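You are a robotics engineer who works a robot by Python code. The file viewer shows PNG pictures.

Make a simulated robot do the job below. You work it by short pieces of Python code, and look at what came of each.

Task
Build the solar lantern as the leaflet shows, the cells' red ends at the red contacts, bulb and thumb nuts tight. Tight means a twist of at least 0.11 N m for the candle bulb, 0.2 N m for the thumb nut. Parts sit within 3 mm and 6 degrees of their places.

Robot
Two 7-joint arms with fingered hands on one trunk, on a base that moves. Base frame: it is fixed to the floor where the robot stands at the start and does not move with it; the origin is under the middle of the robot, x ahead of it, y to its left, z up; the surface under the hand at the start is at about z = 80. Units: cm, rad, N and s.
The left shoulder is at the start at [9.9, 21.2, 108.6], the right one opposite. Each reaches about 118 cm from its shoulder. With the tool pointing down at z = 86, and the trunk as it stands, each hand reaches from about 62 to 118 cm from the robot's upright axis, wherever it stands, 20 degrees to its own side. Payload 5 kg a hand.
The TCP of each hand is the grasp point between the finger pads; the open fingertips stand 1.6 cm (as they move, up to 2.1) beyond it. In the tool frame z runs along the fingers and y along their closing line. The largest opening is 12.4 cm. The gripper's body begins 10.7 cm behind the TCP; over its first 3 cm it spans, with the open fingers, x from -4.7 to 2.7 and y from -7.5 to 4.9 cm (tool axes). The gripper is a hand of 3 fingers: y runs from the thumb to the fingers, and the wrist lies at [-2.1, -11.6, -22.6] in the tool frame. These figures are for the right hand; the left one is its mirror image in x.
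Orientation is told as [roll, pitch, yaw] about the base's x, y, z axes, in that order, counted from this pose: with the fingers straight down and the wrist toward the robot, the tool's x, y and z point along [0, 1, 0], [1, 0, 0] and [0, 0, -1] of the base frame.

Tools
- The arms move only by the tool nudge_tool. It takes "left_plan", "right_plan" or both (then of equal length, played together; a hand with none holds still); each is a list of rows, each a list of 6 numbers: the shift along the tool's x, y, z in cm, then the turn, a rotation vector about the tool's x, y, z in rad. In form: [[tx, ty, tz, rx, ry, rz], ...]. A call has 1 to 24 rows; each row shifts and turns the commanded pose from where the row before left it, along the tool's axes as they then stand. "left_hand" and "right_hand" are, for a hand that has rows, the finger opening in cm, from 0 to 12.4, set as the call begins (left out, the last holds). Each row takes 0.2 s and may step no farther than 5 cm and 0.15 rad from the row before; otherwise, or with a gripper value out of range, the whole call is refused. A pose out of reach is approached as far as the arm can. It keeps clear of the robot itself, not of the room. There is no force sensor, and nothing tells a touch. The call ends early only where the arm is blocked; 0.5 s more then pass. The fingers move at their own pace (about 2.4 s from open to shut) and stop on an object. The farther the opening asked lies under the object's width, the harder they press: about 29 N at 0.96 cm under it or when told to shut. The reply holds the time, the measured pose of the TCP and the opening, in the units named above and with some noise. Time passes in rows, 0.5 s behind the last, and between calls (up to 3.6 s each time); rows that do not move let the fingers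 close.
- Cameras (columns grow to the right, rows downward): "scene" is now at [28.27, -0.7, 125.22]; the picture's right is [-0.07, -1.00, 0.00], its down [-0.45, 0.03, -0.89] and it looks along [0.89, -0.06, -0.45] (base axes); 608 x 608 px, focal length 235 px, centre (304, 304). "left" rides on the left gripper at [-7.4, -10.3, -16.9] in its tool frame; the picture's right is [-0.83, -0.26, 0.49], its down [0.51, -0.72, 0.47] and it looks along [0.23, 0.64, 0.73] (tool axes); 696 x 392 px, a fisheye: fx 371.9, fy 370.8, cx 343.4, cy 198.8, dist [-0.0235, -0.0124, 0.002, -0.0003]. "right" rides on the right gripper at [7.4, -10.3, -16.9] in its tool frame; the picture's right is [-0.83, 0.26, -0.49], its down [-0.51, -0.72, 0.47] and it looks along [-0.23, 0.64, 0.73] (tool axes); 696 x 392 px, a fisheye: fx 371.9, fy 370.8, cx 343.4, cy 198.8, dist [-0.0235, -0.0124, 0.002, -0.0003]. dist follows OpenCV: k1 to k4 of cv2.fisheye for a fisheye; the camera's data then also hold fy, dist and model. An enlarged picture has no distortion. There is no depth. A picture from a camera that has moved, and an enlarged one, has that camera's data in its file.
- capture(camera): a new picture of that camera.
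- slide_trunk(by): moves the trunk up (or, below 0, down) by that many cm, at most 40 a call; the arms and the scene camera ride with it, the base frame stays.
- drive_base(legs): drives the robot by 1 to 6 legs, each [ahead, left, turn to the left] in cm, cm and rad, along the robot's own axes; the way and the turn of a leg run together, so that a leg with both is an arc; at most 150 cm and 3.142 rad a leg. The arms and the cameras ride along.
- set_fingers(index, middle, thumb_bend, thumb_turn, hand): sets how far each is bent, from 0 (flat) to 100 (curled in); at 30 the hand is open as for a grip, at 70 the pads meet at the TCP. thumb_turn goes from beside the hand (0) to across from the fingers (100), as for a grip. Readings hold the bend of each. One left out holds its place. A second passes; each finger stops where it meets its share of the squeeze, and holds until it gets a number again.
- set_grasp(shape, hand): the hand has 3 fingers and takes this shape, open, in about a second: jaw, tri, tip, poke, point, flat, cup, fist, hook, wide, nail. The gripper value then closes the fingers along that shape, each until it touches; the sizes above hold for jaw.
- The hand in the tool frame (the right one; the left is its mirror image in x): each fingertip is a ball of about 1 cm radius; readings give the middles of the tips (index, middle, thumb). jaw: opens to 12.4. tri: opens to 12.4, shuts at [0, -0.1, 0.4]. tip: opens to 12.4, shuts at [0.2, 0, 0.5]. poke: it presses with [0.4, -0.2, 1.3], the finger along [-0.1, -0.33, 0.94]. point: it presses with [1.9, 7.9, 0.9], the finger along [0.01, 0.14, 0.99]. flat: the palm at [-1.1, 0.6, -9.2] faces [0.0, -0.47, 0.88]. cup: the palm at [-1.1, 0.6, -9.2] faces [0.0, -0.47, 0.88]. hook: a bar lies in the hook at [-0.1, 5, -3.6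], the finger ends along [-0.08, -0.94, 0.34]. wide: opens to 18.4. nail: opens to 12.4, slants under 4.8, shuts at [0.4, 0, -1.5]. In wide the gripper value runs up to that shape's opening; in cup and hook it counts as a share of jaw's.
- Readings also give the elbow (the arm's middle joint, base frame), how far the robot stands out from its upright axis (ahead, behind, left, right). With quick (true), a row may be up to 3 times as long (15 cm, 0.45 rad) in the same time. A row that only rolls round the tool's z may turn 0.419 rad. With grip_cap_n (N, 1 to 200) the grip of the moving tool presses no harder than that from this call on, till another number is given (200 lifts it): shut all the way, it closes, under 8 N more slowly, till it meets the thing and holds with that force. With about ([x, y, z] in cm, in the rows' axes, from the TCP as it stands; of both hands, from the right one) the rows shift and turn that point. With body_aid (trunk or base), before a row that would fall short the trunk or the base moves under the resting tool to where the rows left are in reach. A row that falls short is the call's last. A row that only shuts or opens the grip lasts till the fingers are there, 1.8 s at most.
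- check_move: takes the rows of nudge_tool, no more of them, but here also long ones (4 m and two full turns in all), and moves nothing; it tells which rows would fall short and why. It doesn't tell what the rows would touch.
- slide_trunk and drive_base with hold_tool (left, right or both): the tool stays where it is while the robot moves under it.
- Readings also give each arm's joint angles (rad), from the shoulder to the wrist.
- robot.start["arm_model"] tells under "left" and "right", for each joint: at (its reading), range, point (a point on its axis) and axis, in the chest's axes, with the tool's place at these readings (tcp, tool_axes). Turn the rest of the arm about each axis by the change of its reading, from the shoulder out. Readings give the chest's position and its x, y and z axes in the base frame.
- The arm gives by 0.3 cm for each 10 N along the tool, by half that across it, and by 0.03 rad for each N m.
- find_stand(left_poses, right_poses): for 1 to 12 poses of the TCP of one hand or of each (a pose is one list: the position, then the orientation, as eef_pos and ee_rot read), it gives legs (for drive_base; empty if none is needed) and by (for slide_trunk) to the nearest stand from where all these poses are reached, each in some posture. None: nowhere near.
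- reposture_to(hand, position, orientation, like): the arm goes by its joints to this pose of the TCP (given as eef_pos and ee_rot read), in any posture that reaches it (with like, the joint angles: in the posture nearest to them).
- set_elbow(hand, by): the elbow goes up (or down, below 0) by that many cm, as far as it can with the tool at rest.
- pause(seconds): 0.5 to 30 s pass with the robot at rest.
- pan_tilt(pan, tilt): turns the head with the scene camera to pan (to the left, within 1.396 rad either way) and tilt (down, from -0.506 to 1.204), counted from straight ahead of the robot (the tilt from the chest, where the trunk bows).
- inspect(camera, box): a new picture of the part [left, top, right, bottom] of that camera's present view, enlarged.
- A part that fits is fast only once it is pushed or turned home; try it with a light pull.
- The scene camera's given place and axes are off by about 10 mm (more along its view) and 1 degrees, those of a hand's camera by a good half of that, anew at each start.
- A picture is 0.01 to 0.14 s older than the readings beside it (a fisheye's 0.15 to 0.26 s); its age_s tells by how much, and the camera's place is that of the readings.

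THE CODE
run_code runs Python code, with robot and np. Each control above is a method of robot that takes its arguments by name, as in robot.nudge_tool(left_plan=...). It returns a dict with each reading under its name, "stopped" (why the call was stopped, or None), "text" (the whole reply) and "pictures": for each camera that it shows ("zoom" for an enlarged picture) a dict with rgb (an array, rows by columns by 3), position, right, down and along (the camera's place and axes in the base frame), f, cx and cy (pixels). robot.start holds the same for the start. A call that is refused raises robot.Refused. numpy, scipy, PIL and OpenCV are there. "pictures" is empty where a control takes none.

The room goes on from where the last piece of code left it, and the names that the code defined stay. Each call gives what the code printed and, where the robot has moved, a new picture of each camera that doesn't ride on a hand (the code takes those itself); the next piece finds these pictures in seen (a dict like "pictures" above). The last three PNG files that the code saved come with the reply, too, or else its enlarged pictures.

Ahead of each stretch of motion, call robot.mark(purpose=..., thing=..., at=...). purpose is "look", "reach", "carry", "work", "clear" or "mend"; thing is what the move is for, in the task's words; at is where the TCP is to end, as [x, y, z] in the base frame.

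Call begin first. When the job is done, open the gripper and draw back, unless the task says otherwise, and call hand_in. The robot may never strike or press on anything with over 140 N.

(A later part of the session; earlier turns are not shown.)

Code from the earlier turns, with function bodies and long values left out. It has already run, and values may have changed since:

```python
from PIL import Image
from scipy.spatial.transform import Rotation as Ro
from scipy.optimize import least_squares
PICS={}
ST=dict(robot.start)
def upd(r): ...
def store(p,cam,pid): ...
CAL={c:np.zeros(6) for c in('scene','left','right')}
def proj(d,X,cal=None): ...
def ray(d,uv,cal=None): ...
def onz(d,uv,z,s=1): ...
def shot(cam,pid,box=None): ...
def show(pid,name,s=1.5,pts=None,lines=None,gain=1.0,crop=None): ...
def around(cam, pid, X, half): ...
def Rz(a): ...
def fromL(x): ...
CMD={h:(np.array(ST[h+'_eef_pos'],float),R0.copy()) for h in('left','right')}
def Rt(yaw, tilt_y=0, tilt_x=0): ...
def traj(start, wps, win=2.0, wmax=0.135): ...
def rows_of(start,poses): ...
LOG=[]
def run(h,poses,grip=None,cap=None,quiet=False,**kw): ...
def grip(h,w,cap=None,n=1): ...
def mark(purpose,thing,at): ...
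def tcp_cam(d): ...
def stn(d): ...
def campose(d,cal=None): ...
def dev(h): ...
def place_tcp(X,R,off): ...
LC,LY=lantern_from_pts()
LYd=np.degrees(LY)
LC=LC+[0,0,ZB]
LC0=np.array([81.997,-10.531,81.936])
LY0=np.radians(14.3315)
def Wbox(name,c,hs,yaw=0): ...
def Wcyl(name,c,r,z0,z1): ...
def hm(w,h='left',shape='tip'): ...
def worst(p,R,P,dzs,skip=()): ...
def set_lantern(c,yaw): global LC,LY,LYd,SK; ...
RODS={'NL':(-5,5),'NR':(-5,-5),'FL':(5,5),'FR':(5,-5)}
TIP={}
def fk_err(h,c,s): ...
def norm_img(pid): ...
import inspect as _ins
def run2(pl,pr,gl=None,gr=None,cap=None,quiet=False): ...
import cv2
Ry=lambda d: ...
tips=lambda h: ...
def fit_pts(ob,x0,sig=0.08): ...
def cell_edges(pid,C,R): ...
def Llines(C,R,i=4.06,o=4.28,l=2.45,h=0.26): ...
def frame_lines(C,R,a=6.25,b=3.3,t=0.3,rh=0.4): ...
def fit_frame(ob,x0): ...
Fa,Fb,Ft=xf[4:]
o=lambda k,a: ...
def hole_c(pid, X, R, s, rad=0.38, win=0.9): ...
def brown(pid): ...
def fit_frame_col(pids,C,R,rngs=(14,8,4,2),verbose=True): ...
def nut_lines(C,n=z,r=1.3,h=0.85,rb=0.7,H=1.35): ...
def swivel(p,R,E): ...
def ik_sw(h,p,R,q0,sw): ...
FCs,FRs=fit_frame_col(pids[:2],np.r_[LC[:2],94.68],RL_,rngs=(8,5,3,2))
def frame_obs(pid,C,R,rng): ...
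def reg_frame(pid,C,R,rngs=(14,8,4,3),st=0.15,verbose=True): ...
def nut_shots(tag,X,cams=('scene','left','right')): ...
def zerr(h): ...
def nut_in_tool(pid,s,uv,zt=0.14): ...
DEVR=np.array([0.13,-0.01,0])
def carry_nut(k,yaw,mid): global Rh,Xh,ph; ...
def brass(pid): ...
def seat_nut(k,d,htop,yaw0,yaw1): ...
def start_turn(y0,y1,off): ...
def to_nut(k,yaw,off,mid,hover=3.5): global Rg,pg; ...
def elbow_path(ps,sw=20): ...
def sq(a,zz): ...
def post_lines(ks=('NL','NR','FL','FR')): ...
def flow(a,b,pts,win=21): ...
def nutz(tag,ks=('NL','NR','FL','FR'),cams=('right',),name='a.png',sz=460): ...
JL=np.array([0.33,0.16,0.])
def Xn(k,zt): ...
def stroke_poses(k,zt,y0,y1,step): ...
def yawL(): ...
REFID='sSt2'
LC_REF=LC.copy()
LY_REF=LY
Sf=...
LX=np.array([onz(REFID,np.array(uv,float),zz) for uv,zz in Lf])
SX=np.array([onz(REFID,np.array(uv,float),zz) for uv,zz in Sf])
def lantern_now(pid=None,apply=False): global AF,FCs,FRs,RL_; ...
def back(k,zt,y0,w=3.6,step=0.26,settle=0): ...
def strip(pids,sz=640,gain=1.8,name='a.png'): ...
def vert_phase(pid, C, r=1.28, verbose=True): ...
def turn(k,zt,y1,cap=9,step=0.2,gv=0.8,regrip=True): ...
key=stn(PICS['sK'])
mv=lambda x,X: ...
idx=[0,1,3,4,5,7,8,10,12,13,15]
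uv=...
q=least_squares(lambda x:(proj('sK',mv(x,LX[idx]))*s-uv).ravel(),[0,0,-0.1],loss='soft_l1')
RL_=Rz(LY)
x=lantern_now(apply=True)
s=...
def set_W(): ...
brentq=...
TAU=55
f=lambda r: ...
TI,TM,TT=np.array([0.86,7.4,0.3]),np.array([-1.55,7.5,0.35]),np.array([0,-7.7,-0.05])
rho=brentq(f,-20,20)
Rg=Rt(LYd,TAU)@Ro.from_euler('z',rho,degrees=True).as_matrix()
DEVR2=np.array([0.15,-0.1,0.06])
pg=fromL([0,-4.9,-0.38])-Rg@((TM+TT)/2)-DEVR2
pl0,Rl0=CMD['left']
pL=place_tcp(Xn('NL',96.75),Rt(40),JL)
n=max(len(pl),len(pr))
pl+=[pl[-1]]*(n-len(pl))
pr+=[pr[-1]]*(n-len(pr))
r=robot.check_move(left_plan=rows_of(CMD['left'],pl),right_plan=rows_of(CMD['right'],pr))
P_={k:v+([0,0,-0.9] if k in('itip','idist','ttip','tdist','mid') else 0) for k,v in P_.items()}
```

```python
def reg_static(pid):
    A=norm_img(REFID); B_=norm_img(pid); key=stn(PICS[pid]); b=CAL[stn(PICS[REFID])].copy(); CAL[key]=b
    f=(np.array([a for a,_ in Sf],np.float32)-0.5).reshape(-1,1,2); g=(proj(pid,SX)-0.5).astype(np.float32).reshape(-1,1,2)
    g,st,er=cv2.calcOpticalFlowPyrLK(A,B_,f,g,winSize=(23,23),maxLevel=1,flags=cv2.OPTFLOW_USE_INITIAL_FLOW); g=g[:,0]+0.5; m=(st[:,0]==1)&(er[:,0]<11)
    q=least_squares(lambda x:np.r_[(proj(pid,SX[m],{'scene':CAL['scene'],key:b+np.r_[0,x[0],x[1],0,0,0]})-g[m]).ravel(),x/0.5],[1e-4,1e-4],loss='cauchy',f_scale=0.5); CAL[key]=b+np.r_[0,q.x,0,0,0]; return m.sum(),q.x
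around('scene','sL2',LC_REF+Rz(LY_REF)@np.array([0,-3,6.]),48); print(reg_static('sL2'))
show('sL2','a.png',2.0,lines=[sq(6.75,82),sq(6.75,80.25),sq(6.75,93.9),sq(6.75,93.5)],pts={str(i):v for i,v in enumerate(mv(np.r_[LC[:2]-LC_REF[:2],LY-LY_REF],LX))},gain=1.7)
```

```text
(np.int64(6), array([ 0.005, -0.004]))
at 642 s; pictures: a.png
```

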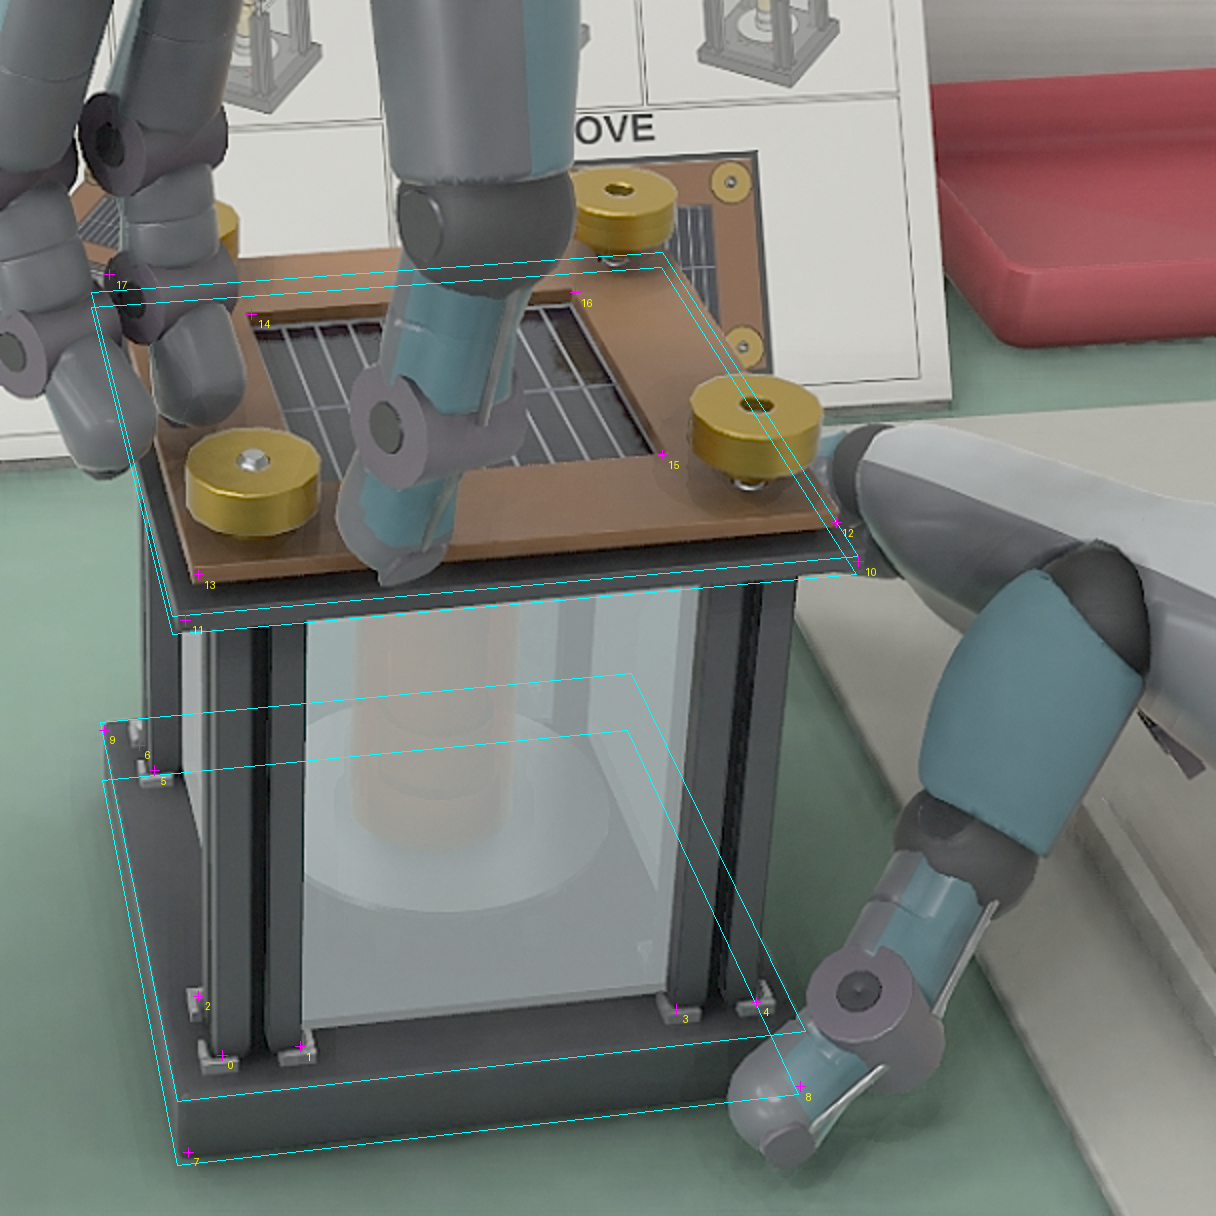

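```python
mark('mend','lantern',CMD['right'][0]); grip('right',12.4,16)
around('scene','sM',LC+np.array([0,-3,6.]),48); around('right','rM',LC+np.array([0,-3,4]),196); strip(['sM','rM'],sz=900,gain=1.6)
print({k:np.round(RL_.T@(v-LC),2) for k,v in tips('right').items()}); dev('right')
```

```text
right t 642.9 pos [ 81.87 -14.01  82.45] err [ 0.103 -0.209  0.164] rot err(deg) [ 0.005  0.751 -0.06 ] w 12.91 stopped None
  tips [[0.78, 7.52, 0.11], [-1.51, 7.42, 0.3], [0.19, -7.72, 0.11]] bend [29.0, 29.0, 19.0, 97.0]
{'i': array([ 7.25, -3.43,  1.57]), 'm': array([ 7.41, -4.58, -0.41]), 't': array([-7.82, -4.77, -0.35])}
  dev right [ 82.004 -14.069  82.455] off [ 0.237 -0.268  0.169] [-0.046  0.685 -0.138]
at 643 s; pictures: scene, a.png
```

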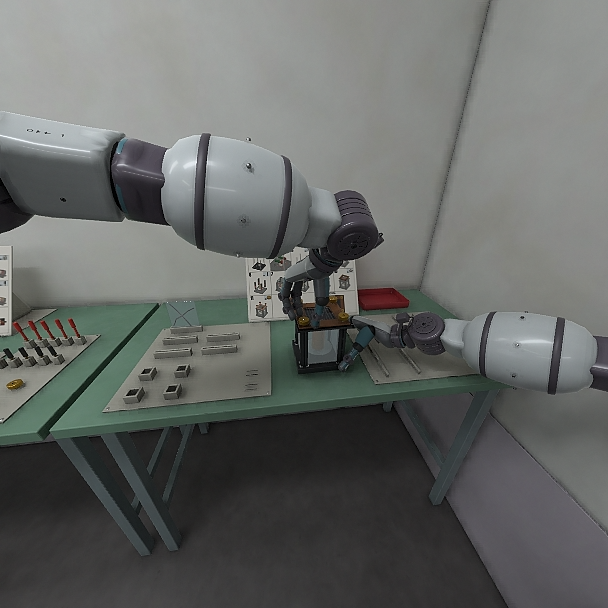

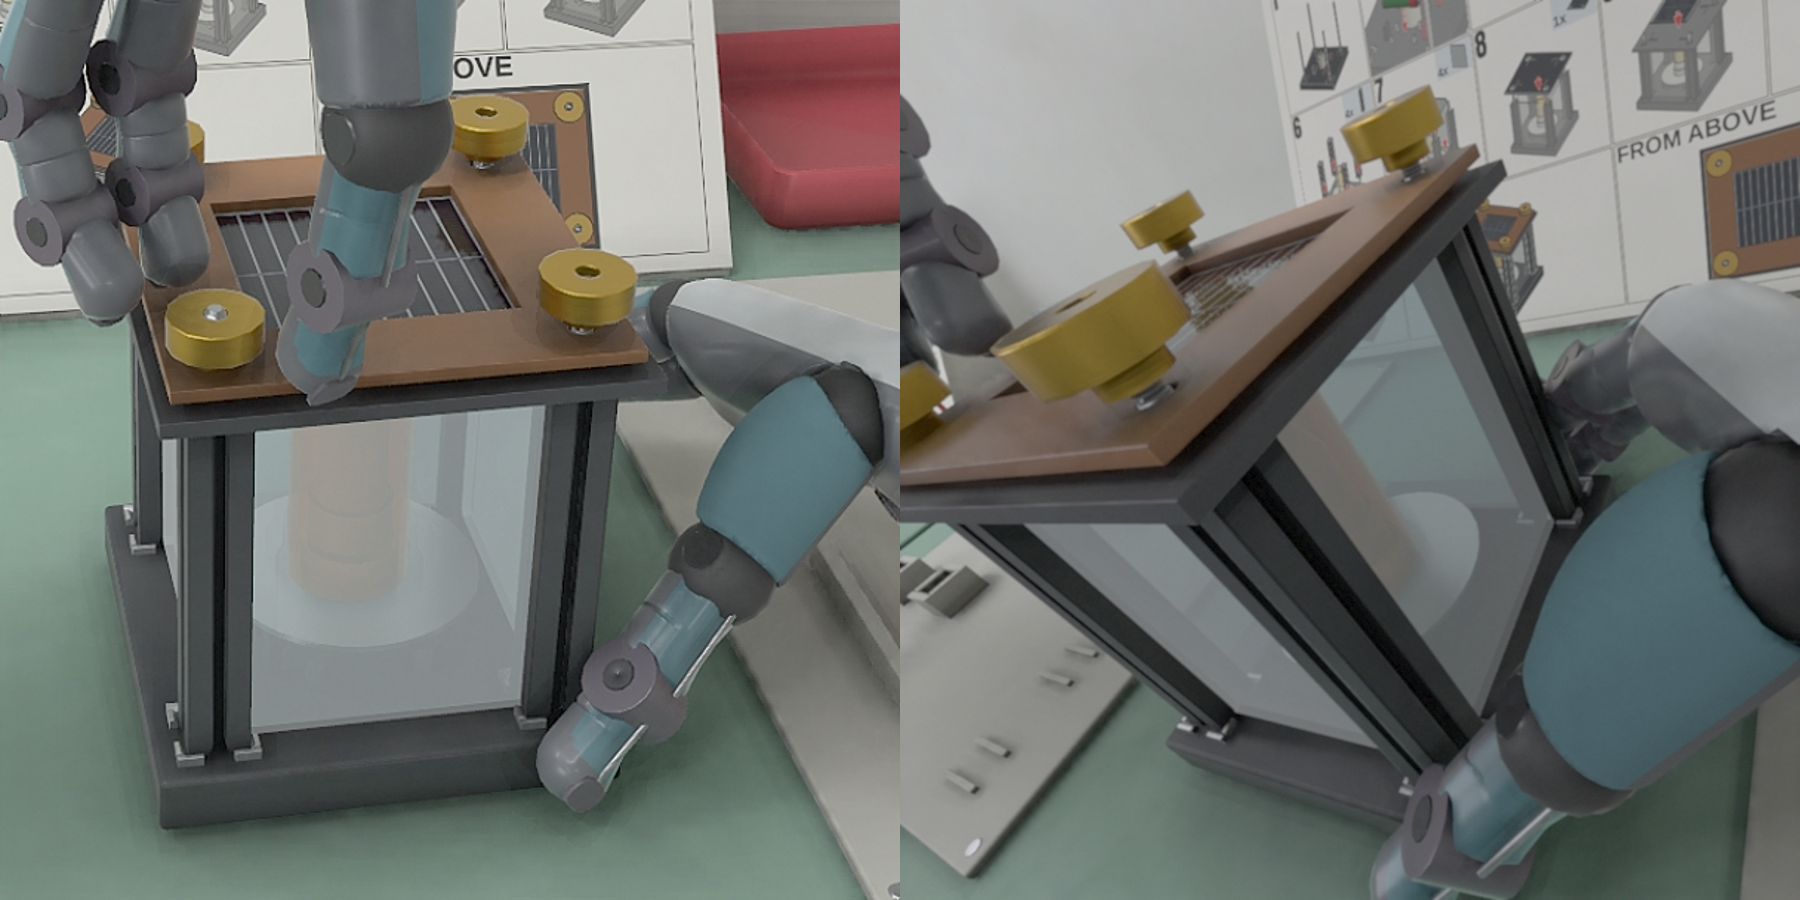

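```python
REFID='sL2'; LC_REF=LC.copy(); LY_REF=LY; FC_REF=FCs.copy(); FR_REF=FRs.copy()
h2=lambda L:[((a/2,b/2),c) for a,b,c in L]
Lf=h2([(218,1062,82.15),(298,1052,82.15),(197,1002,82.15),(156,778,82.15),(138,732,82.15),(678,1012,82.15),(180,1160,80.3),(104,724,82),(304,1028,82),(664,990,82),(306,624,93.5),(696,590,93.5),(174,630,93.6),(796,580,93.5),(645,948,82.1)])
Sf=h2([(731,183,86),(742,348,83),(757,153,87),(918,378,81),(950,400,80.5),(932,86,84),(1010,340,80.5),(897,98,88),(647,104,88),(790,60,89),(640,130,88),(940,175,82),(1200,1080,81),(250,80,89),(20,440,80.6)])
LX=np.array([onz(REFID,np.array(uv,float),zz) for uv,zz in Lf]); SX=np.array([onz(REFID,np.array(uv,float),zz) for uv,zz in Sf])
BOXC=np.array([82.053,-10.466,82])+Rz(np.radians(13.73))@np.array([0,-3,6.])
def lantern_now(pid=None,apply=False,verbose=True):
    global RL_,FCs,FRs
    if pid is None: pid='sT%d'%len(PICS); around('scene',pid,BOXC,48)
    ns,_=reg_static(pid); A=norm_img(REFID); B_=norm_img(pid); f0=(np.array([a for a,_ in Lf],np.float32)-0.5).reshape(-1,1,2)
    x=np.r_[LC[:2]-LC_REF[:2],LY-LY_REF]; n=0
    for it in range(2):
        g=(proj(pid,mv(x,LX))-0.5).astype(np.float32).reshape(-1,1,2)
        g,st,er=cv2.calcOpticalFlowPyrLK(A,B_,f0,g,winSize=(21,21),maxLevel=2,flags=cv2.OPTFLOW_USE_INITIAL_FLOW); g=g[:,0]+0.5; m=(st[:,0]==1)&(er[:,0]<13); n=m.sum()
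        if n<5: print('  TRACK LOST',n); return None
        q=least_squares(lambda x:(proj(pid,mv(x,LX[m]))-g[m]).ravel(),x+1e-4,loss='cauchy',f_scale=0.7); x=q.x
    T={k:mv(x,LC_REF+Rz(LY_REF)@np.array([*RODS[k],14.26])) for k in TIP}; sh={k:np.round((T[k]-TIP[k])[:2],2).tolist() for k in TIP}
    if verbose: print('  lantern d',np.round(x[:2],3),'dyaw',round(np.degrees(x[2]),2),'n',ns,n,'med',np.median(np.abs(q.fun)).round(2),sh)
    if apply:
        set_lantern(LC_REF[:2]+x[:2],LY_REF+x[2]); RL_=Rz(LY); FCs=mv(x,FC_REF); FRs=Rz(x[2])@FR_REF; set_W()
    return sh
lantern_now(apply=True); print(TIP)
around('scene','sN',fromL([0,0,11]),34); reg_static
CAL[stn(PICS['sN'])]=CAL.get(stn(PICS['sN']),CAL[stn(PICS[REFID])])
around('left','lN',fromL([0,0,11]),190); around('right','rN',fromL([0,-2,11]),190)
for pid in('lN','rN'): reg_frame(pid,FCs,FRs)
around('left','lN2',TIP['NL'],50); print(nut_in_tool('lN2',1,(348,348),0.6))
strip(['lN2'],sz=696,gain=1.3)
show('rN','b.png',1.4,lines=frame_lines(FCs,FRs,Fa,Fb,Ft,0.38)+[sq(6.75,93.9),sq(6.75,93.5)],pts=TIP,gain=1.7)
```

```text
lantern d [-0.007  0.   ] dyaw -0.01 n 15 14 med 0.07 {'NL': [-0.01, 0.0], 'NR': [-0.01, 0.0], 'FL': [-0.01, -0.0], 'FR': [-0.01, -0.0]}
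{'NL': array([75.992, -4.859, 96.26 ]), 'NR': array([ 76.964, -14.811,  96.26 ]), 'FL': array([85.944, -3.886, 96.26 ]), 'FR': array([ 86.917, -13.839,  96.26 ])}
  regF lN [-0.065  0.08  -0.007] n 274 med 0.5
  regF rN [-0.098  0.383 -0.046] n 157 med 0.8
[0.452 0.22  0.6  ]
at 643 s; pictures: a.png, b.png
```

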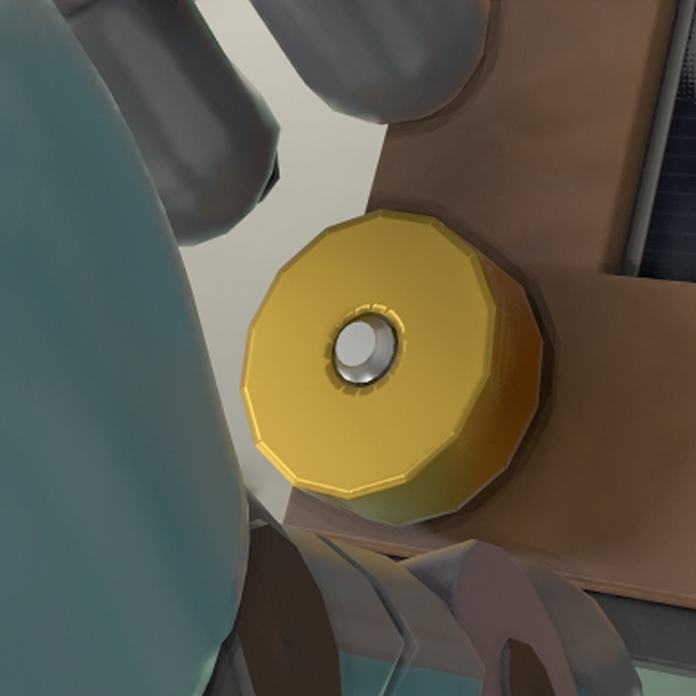

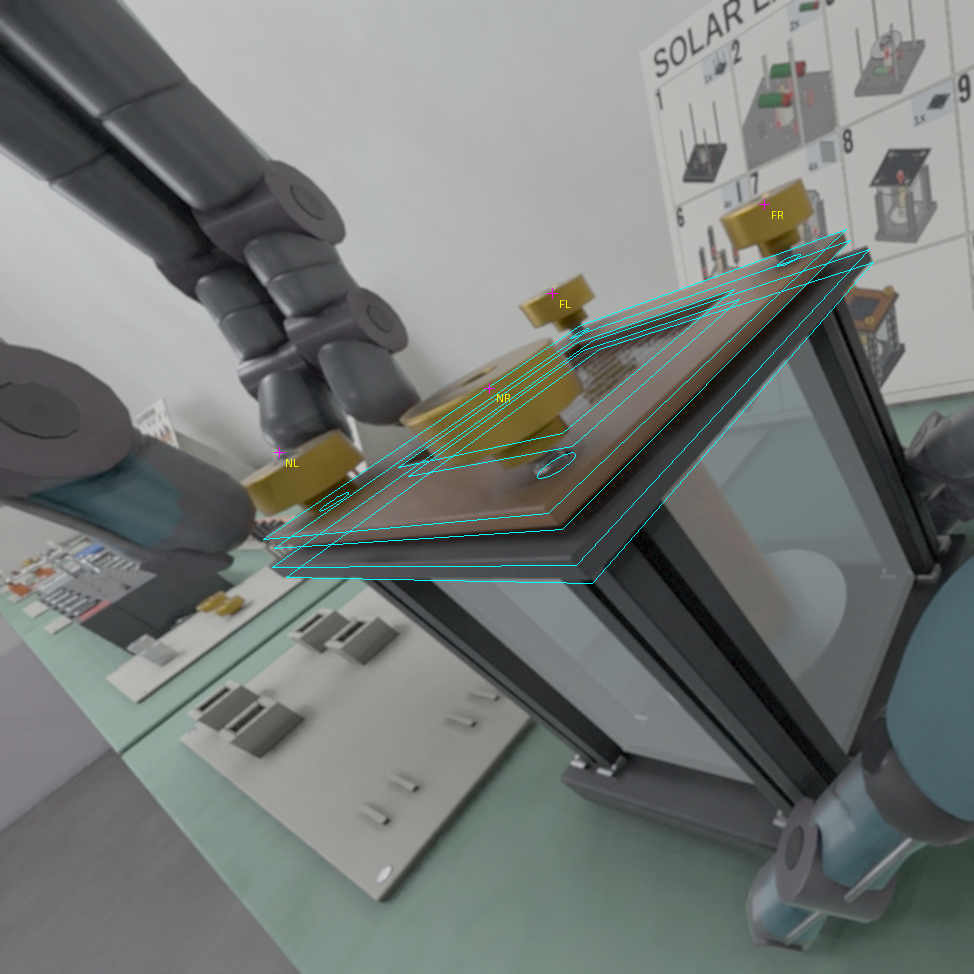

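```python
DEVL=np.array([-0.11,0.25,-0.06])
p=place_tcp(Xn('NL',96.31),Rt(40),JL); mark('reach','thumb nut',p); run('left',[(p,Rt(40))],grip=3.2)
around('left','lO0',TIP['NL'],50)
ok=turn('NL',96.31,-5,cap=22,step=0.15,gv=0.6); dev('left'); print(ST['left_bend'])
around('right','rO',TIP['NL']-[0,0,0.9],45); around('scene','sO',TIP['NL']-[0,0,0.3],14); around('left','lO',TIP['NL'],50)
strip(['rO','sO','lO0','lO'],sz=500); lantern_now()
```

```text
left t 644.2 pos [76.16 -5.24 96.3 ] err [-0.031  0.224 -0.07 ] rot err(deg) [ 0.243 -0.469 -0.065] w 3.11 stopped None
left t 647.0 pos [75.85 -5.4  96.28] err [-0.064  0.024 -0.09 ] rot err(deg) [ 0.204 -0.305  0.36 ] w 1.33 stopped None
    NL turn 1646 tips [[-0.83, 1.15, 0.37], [1.55, 1.53, 0.39], [-0.55, -1.26, 0.16]] gap 2.6 zerr [-0.061 -0.09   0.013] yawerr 0.44 R [81.84, -13.89, 82.45] 13.02
  dev left [75.738 -5.371 96.383] off [-0.175  0.052  0.013] [ 0.231 -0.192  0.394]
[70.0, 67.0, 66.0, 100.0]
  lantern d [-0.106  0.086] dyaw 0.19 n 14 14 med 0.16 {'NL': [-0.11, 0.07], 'NR': [-0.08, 0.07], 'FL': [-0.12, 0.1], 'FR': [-0.08, 0.11]}
at 647 s; pictures: scene, a.png
```

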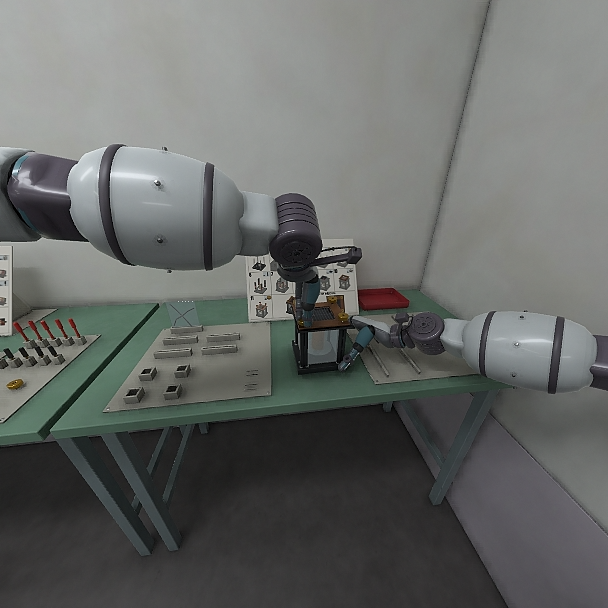

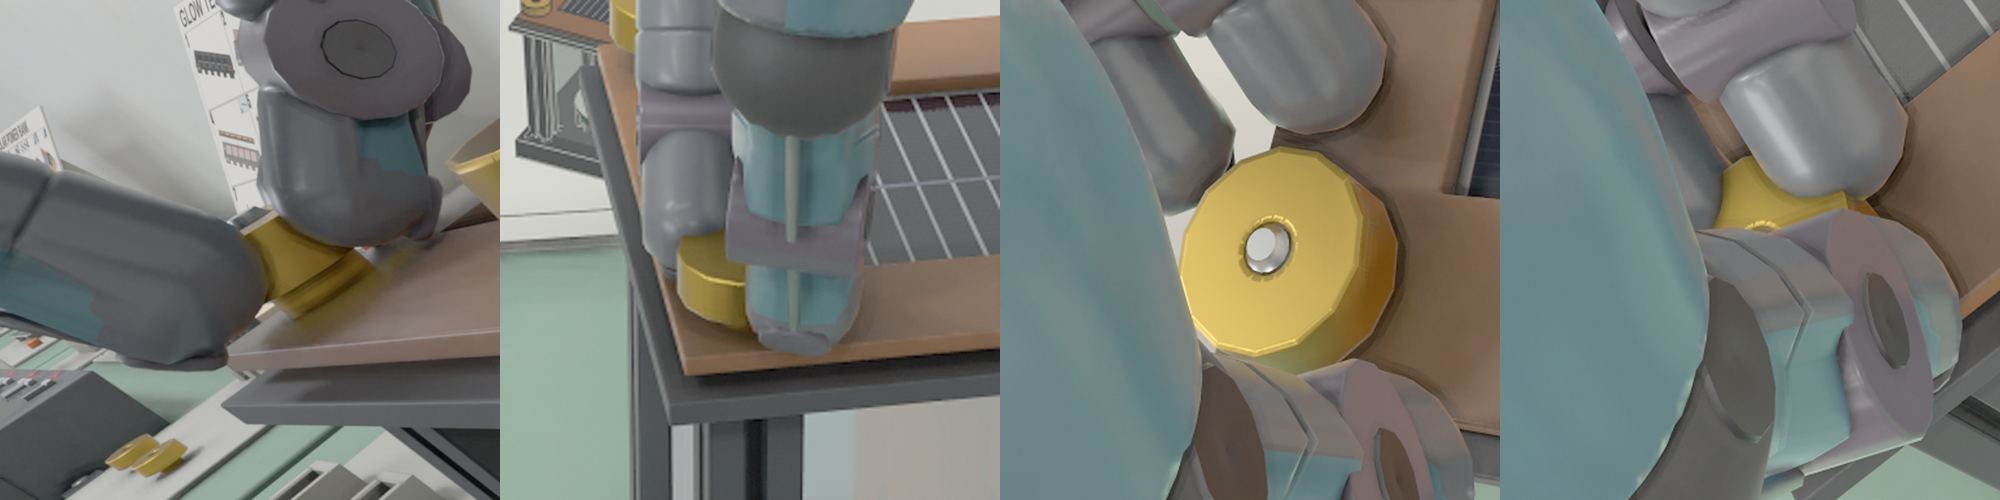

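```python
shot('left','lP0'); show('lP0','a.png',2.0,gain=1.3); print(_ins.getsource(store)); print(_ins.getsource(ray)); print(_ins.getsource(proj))
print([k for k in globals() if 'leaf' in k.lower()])
```

```text
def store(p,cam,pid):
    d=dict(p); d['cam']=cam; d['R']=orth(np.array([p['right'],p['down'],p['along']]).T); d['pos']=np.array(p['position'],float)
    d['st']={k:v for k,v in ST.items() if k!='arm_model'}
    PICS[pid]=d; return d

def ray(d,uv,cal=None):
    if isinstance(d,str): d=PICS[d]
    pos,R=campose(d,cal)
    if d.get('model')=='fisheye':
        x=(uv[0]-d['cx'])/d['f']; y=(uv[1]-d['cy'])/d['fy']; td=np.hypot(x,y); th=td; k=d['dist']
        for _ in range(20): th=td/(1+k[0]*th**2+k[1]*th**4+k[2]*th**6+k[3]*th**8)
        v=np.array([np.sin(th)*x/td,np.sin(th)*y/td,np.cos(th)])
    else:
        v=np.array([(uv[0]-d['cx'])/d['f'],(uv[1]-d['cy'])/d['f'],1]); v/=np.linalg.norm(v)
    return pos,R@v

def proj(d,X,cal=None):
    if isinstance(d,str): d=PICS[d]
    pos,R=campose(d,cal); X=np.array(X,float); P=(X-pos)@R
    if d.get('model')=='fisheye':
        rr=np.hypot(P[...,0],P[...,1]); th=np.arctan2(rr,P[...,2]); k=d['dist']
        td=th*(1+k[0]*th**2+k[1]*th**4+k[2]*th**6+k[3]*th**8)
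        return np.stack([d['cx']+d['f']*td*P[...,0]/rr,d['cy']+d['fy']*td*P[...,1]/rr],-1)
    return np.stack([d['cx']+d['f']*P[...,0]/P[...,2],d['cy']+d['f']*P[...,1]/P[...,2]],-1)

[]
at 647 s; pictures: a.png
```

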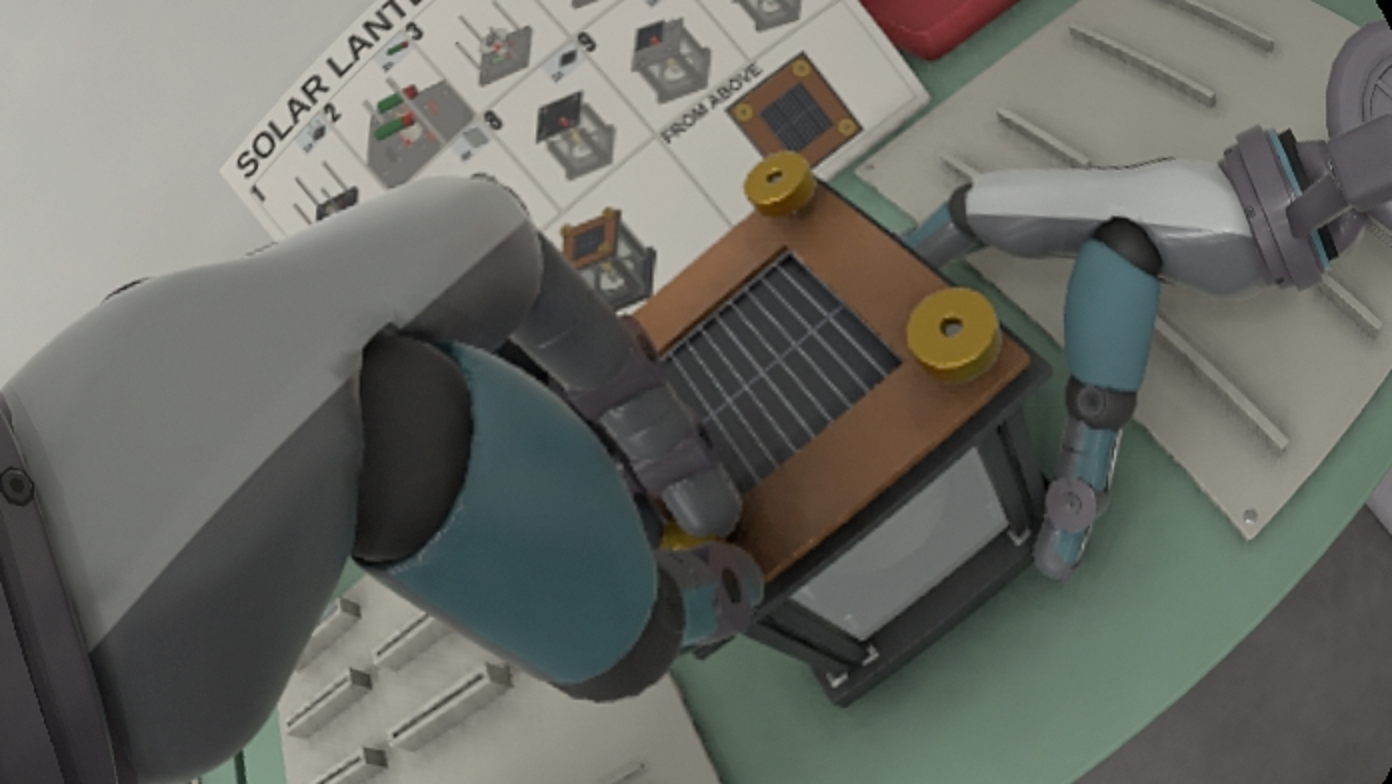

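```python
HANDPOLY=np.array([(0,340),(90,250),(280,215),(400,150),(520,150),(600,260),(720,380),(800,520),(810,640),(640,740),(520,700),(360,620),(310,700),(270,784),(0,784)])/2
def spring(pa_,pb_,dbg=None):
    A=norm_img(pa_); Bg=norm_img(pb_); d=PICS[pa_]; m=np.full(A.shape,255,np.uint8); cv2.fillPoly(m,[HANDPOLY.astype(np.int32)],0)
    cv2.fillConvexPoly(m,cv2.convexHull(proj(d,np.vstack([sq(7.6,80.2),sq(7.6,97)])).astype(np.int32)),0)
    pR,RR_=CMD['right']; Pw=np.vstack([pR+v@RR_.T for v in hm(13,'right','jaw').values()]+[np.linspace(pR+RR_@np.array([-2.1,-11.6,-22.6]),np.array(ST['right_elbow']),30)])
    o,Rc=campose(d); Pw=Pw[((Pw-o)@Rc[:,2])>1]
    for q,X in zip(proj(d,Pw),Pw): cv2.circle(m,(int(q[0]),int(q[1])),14 if np.linalg.norm(X-pR)<24 else 60,0,-1)
    m[:8]=0;m[-8:]=0;m[:,:8]=0;m[:,-14:]=0
    f=cv2.goodFeaturesToTrack(A,200,0.03,6,mask=m); g,st,er=cv2.calcOpticalFlowPyrLK(A,Bg,f,None,winSize=(15,15),maxLevel=1)
    f=f[st[:,0]==1,0]+0.5; g=g[st[:,0]==1,0]+0.5; X=[]; keep=[]
    for uv in f:
        o,v=ray(d,uv); t=(80.7-o[2])/v[2] if v[2]<-0.05 else 1e3; P=o+v*t; k=62<P[0]<128 and P[1]>-62
        n=np.array([1,0.068,-0.2]); tl=(n@(np.array([104.5,-28.2,80.3])-o))/(n@v) if n@v>0.02 else 1e9; Pl=o+v*tl
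        if tl<t and -29<Pl[1]<14.5 and 80<Pl[2]<111: P=Pl; k=True
        X.append(P); keep.append(k)
    keep=np.array(keep); X=np.array(X)[keep]; f=f[keep]; g=g[keep]; key=stn(d); base=CAL.get(key,np.zeros(6))
    def res(x): cal=dict(CAL); cal[key]=base+x; return (proj(d,X,cal)-g).ravel()
    q=least_squares(res,np.zeros(6)+1e-6,loss='cauchy',f_scale=0.15,x_scale=[.1]*3+[.002]*3)
    J=q.jac; sd=np.sqrt(np.diag(np.linalg.inv(J.T@J)))*np.median(np.abs(q.fun))*1.5
    o0,R0c=campose(d); cal=dict(CAL); cal[key]=base+q.x; o1,R1c=campose(d,cal); w=np.degrees(Ro.from_matrix(R1c@R0c.T).as_rotvec())
    print('  spring n',len(X),'shift',np.round(o1-o0,3),'rot deg',np.round(w,3),'sd',np.round(np.degrees(sd[3:]),3),'med',np.median(np.abs(q.fun)).round(3),'=> twist',round(-w[2]/1.72,3),'Nm')
    if dbg: 
        im=cv2.resize(PICS[pa_]['rgb'],None,fx=2,fy=2).copy()
        for a,b in zip(f,g): cv2.line(im,tuple((a*2).astype(int)),tuple((a*2+(b-a)*12).astype(int)),(255,0,255),1); cv2.circle(im,tuple((a*2).astype(int)),2,(0,255,255),-1)
        Image.fromarray(im).save(dbg)
    return -w[2]/1.72
mark('clear','thumb nut',CMD['left'][0]); grip('left',3.6,None,2); shot('left','lP1'); dev('left')
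spring('lP0','lP1','a.png'); lantern_now()
around('right','rP',TIP['NL']-[0,0,0.9],45); around('left','lP',TIP['NL'],50); strip(['rP','lP'],sz=696,name='b.png')
```

```text
left t 648.5 pos [75.7  -5.29 96.24] err [-0.214  0.134 -0.13 ] rot err(deg) [ 0.271 -0.195  0.359] w 3.46 stopped None
  tips [[-0.82, 2.63, 0.54], [1.62, 2.73, 0.42], [0.04, -2.93, 0.4]] bend [59.0, 59.0, 59.0, 100.0]
  dev left [75.824 -5.252 96.248] off [-0.089  0.172 -0.122] [ 0.098 -0.244  0.386]
  spring n 150 shift [-0.015  0.119  0.008] rot deg [-0.134  0.093 -0.091] sd [0.004 0.01  0.005] med 0.033 => twist 0.053 Nm
  lantern d [-0.101  0.094] dyaw 0.21 n 14 11 med 0.15 {'NL': [-0.11, 0.07], 'NR': [-0.07, 0.08], 'FL': [-0.11, 0.11], 'FR': [-0.08, 0.11]}
at 649 s; pictures: scene, a.png, b.png
```

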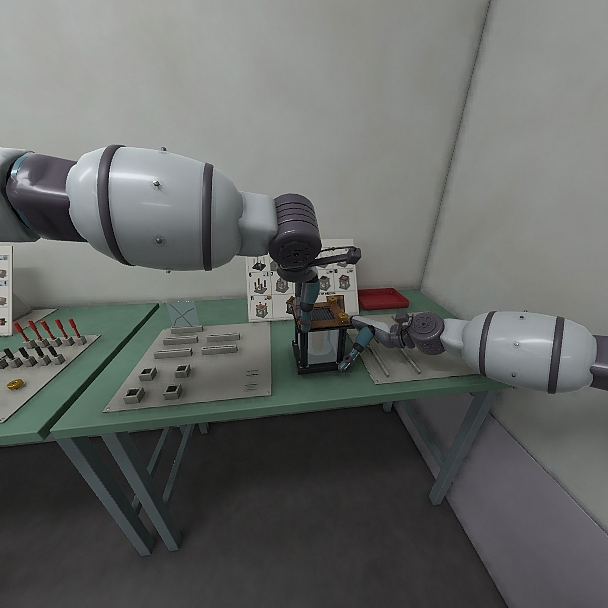

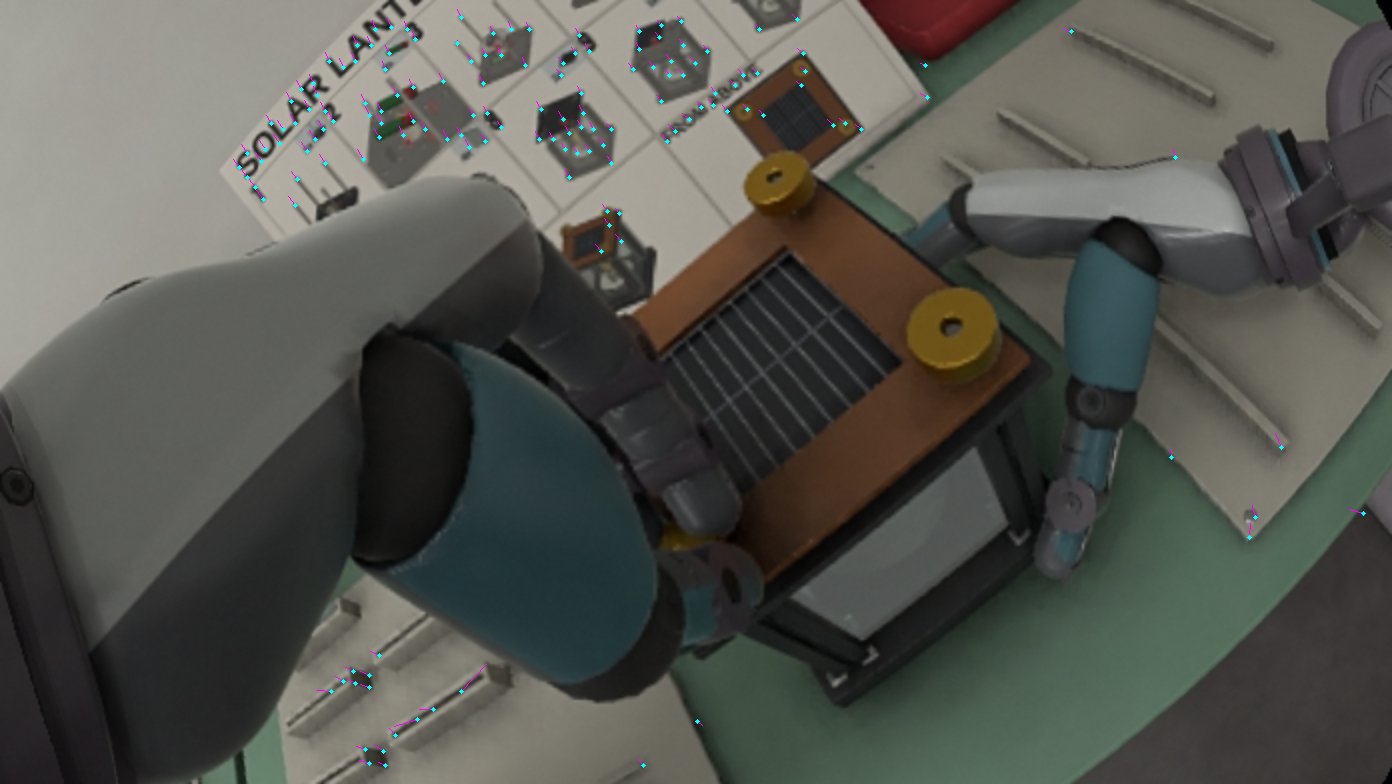

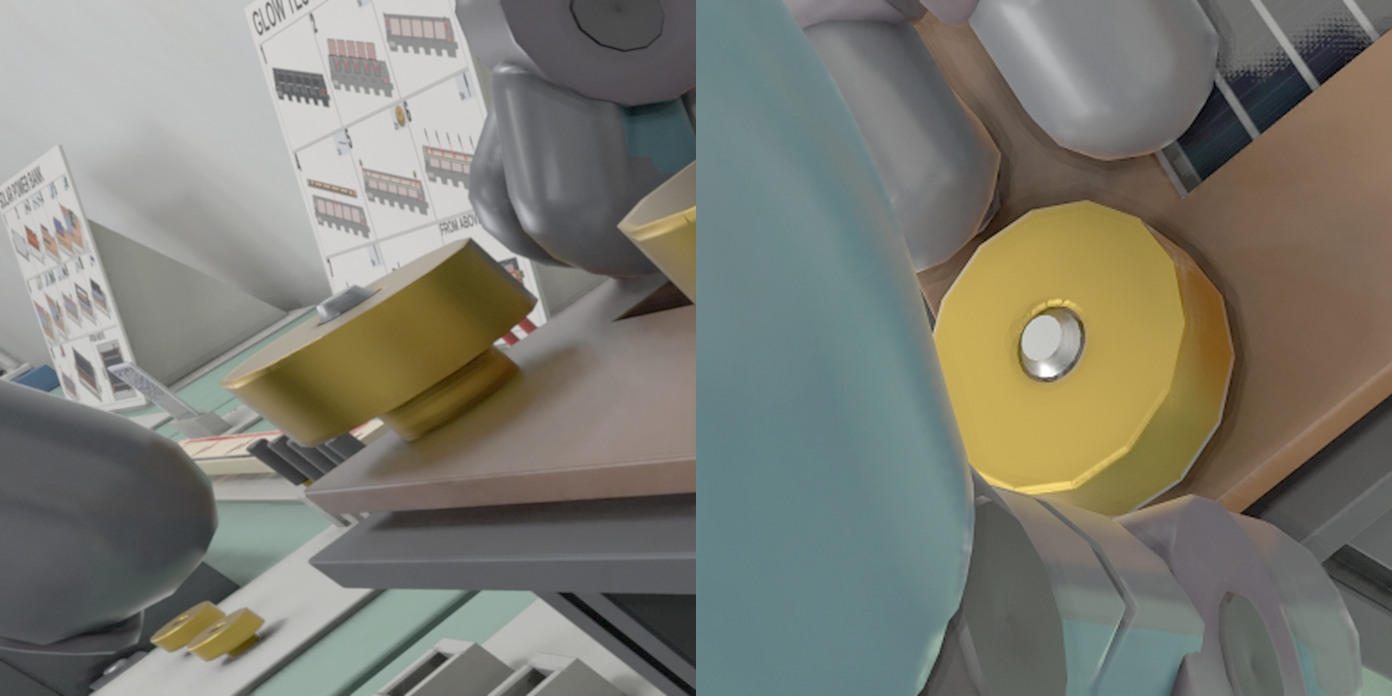

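```python
around('right','rQ',TIP['NL']-[0,0,1.45],20); strip(['rQ'],sz=1000,gain=2.0)
around('right','rQw',fromL([0,-2,11]),190); 
print(PICS['rQ']['f'],np.linalg.norm(campose(PICS['rQ'])[0]-TIP['NL']))
```

```text
2596.4 20.583110302440645
at 649 s; pictures: a.png
```

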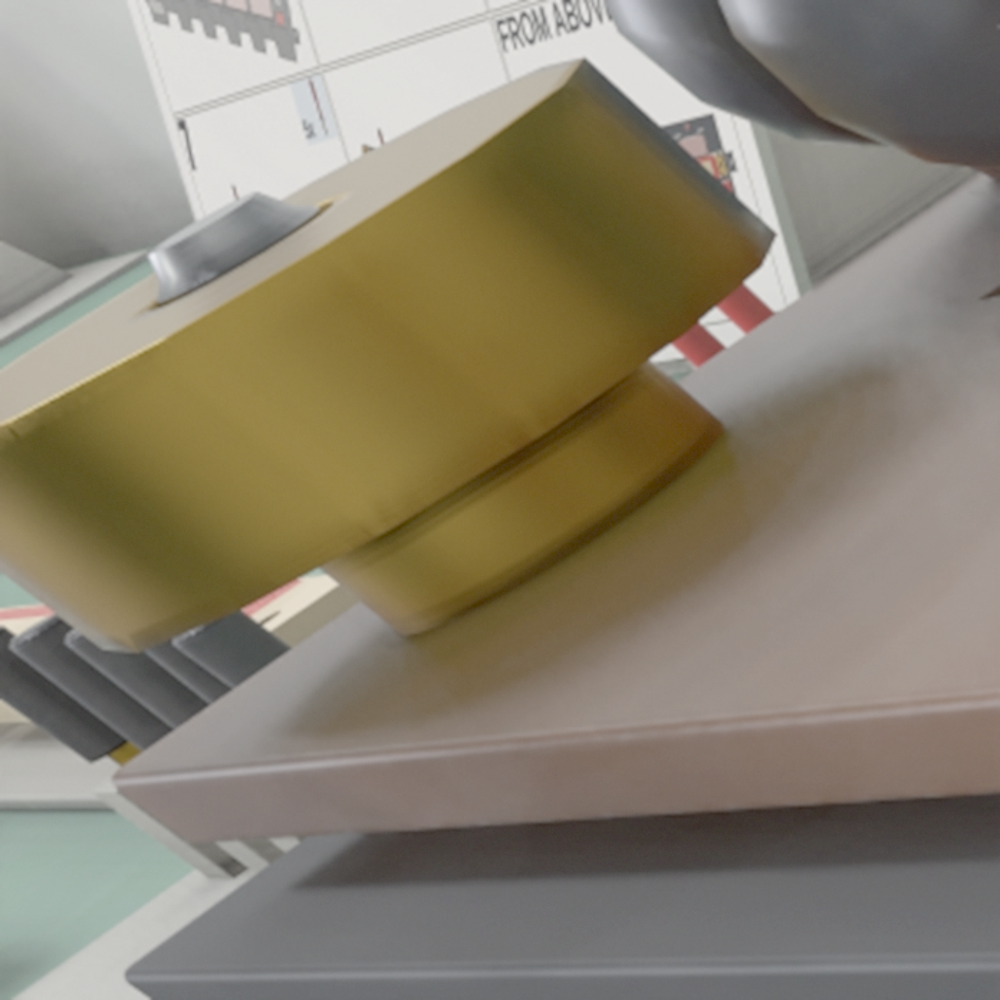

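```python
def release_measure(w=3.6,tag='x'):
    a='l%s%da'%(tag,len(PICS)); b=a[:-1]+'b'; shot('left',a); run('left',[CMD['left']]*2,grip=w,quiet=True); shot('left',b); return spring(a,b)
lantern_now(apply=True,verbose=False); JL=np.array([0.29,0.14,0.])
around('right','rR0',TIP['NL']-[0,0,0.9],28)
ok=turn('NL',96.29,-125,cap=12,step=0.18,gv=0.9)
around('left','lR',TIP['NL'],50); around('right','rR1',TIP['NL']-[0,0,0.9],45)
tq=release_measure(); lantern_now()
around('left','lR2',TIP['NL'],50); around('right','rR2',TIP['NL']-[0,0,0.9],28); strip(['lR','lR2','rR1','rR2'],sz=500)
```

```text
left t 652.0 pos [75.45 -4.41 96.31] err [-0.385  0.341 -0.04 ] rot err(deg) [-0.211 -0.202  0.267] w 1.27 stopped None
    NL turn 1766 tips [[-0.81, 1.28, 0.36], [1.59, 1.53, 0.47], [-0.68, -1.04, 0.16]] gap 2.45 zerr [-0.034 -0.04  -0.084] yawerr 0.43 R [81.82, -13.88, 82.44] 13.04
  spring n 8 shift [-2.845 -0.576  0.782] rot deg [ 0.811 -5.611 -0.78 ] sd [0.212 1.118 0.025] med 0.04 => twist 0.453 Nm
  lantern d [-0.093  0.084] dyaw 0.09 n 14 8 med 0.24 {'NL': [0.02, -0.0], 'NR': [-0.0, -0.0], 'FL': [0.02, -0.02], 'FR': [0.0, -0.02]}
at 653 s; pictures: scene, a.png
```

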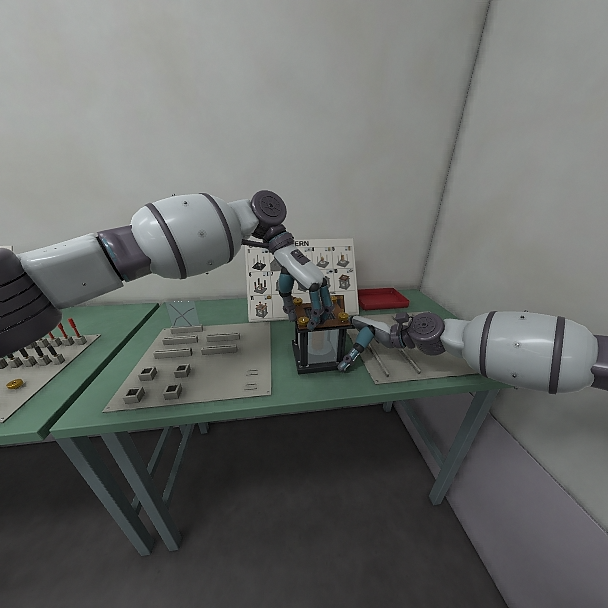

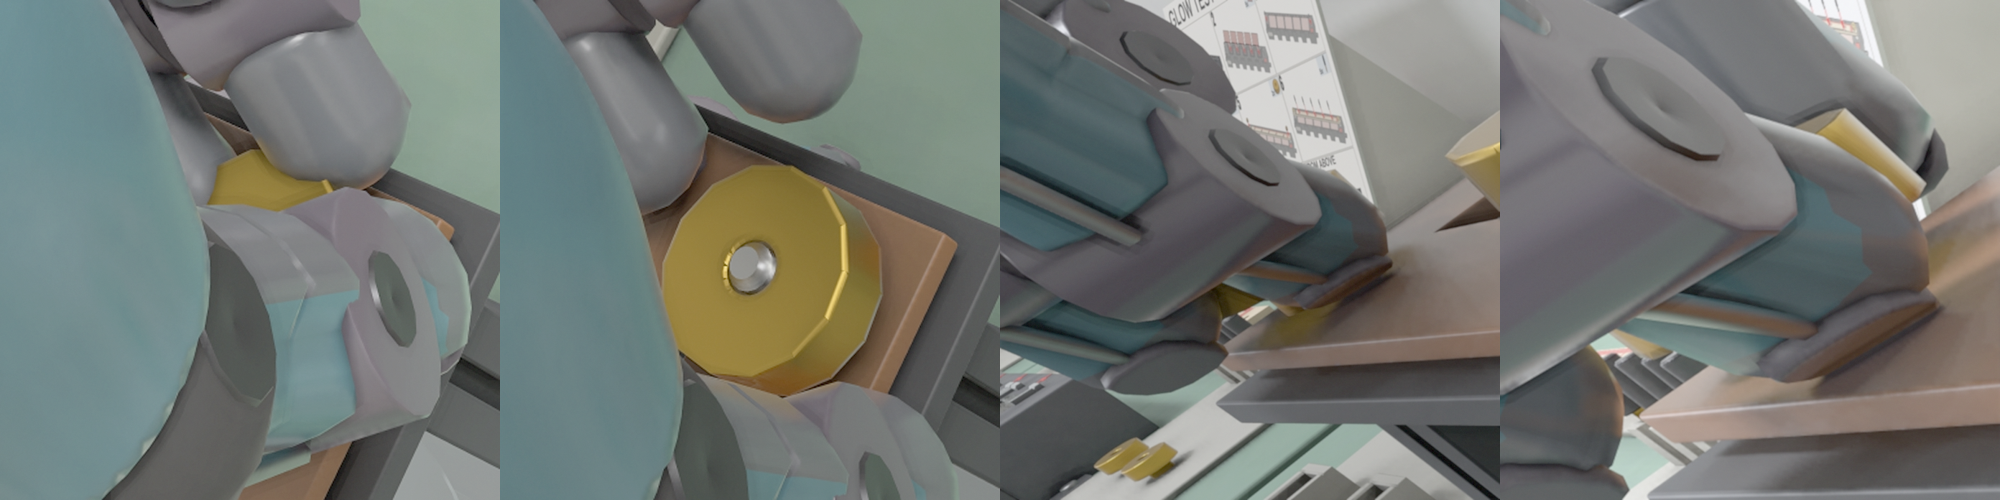

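```python
ks=[k for k in PICS if k.startswith('lx')]; print(ks)
a,b=ks[-2:]; Image.fromarray(np.vstack([cv2.resize((255*(PICS[k]['rgb']/255.)**(1/1.6)).astype(np.uint8),None,fx=1.7,fy=1.7) for k in(a,b)])).save('a.png')
for k in(a,b):
    p,R=tcp_cam(PICS[k]); print(p-CMD['left'][0],np.degrees(Ro.from_matrix(R@CMD['left'][1].T).as_rotvec()))
print([(np.round(fk_err('left',c,s)[1],2),s['left_fingertips']) for h,c,s in LOG[-2:]])
```

```text
['lx_roof', 'lx_frame', 'lx_nut4', 'lx_nut23', 'lx_panel', 'lx_frame2', 'lx_nuts', 'lx543a', 'lx543b']
[-0.33   0.282 -0.084] [-0.203 -0.168  0.371]
[-0.     0.261 -0.025] [ 0.07  -0.214  0.08 ]
[(array([-0.17, -0.2 ,  0.43]), [[-0.81, 1.28, 0.36], [1.59, 1.53, 0.47], [-0.68, -1.04, 0.16]]), (array([-0.05, -0.4 , -0.06]), [[-0.94, 2.67, 0.46], [1.59, 2.85, 0.55], [-0.04, -2.95, 0.28]])]
at 653 s; pictures: a.png
```

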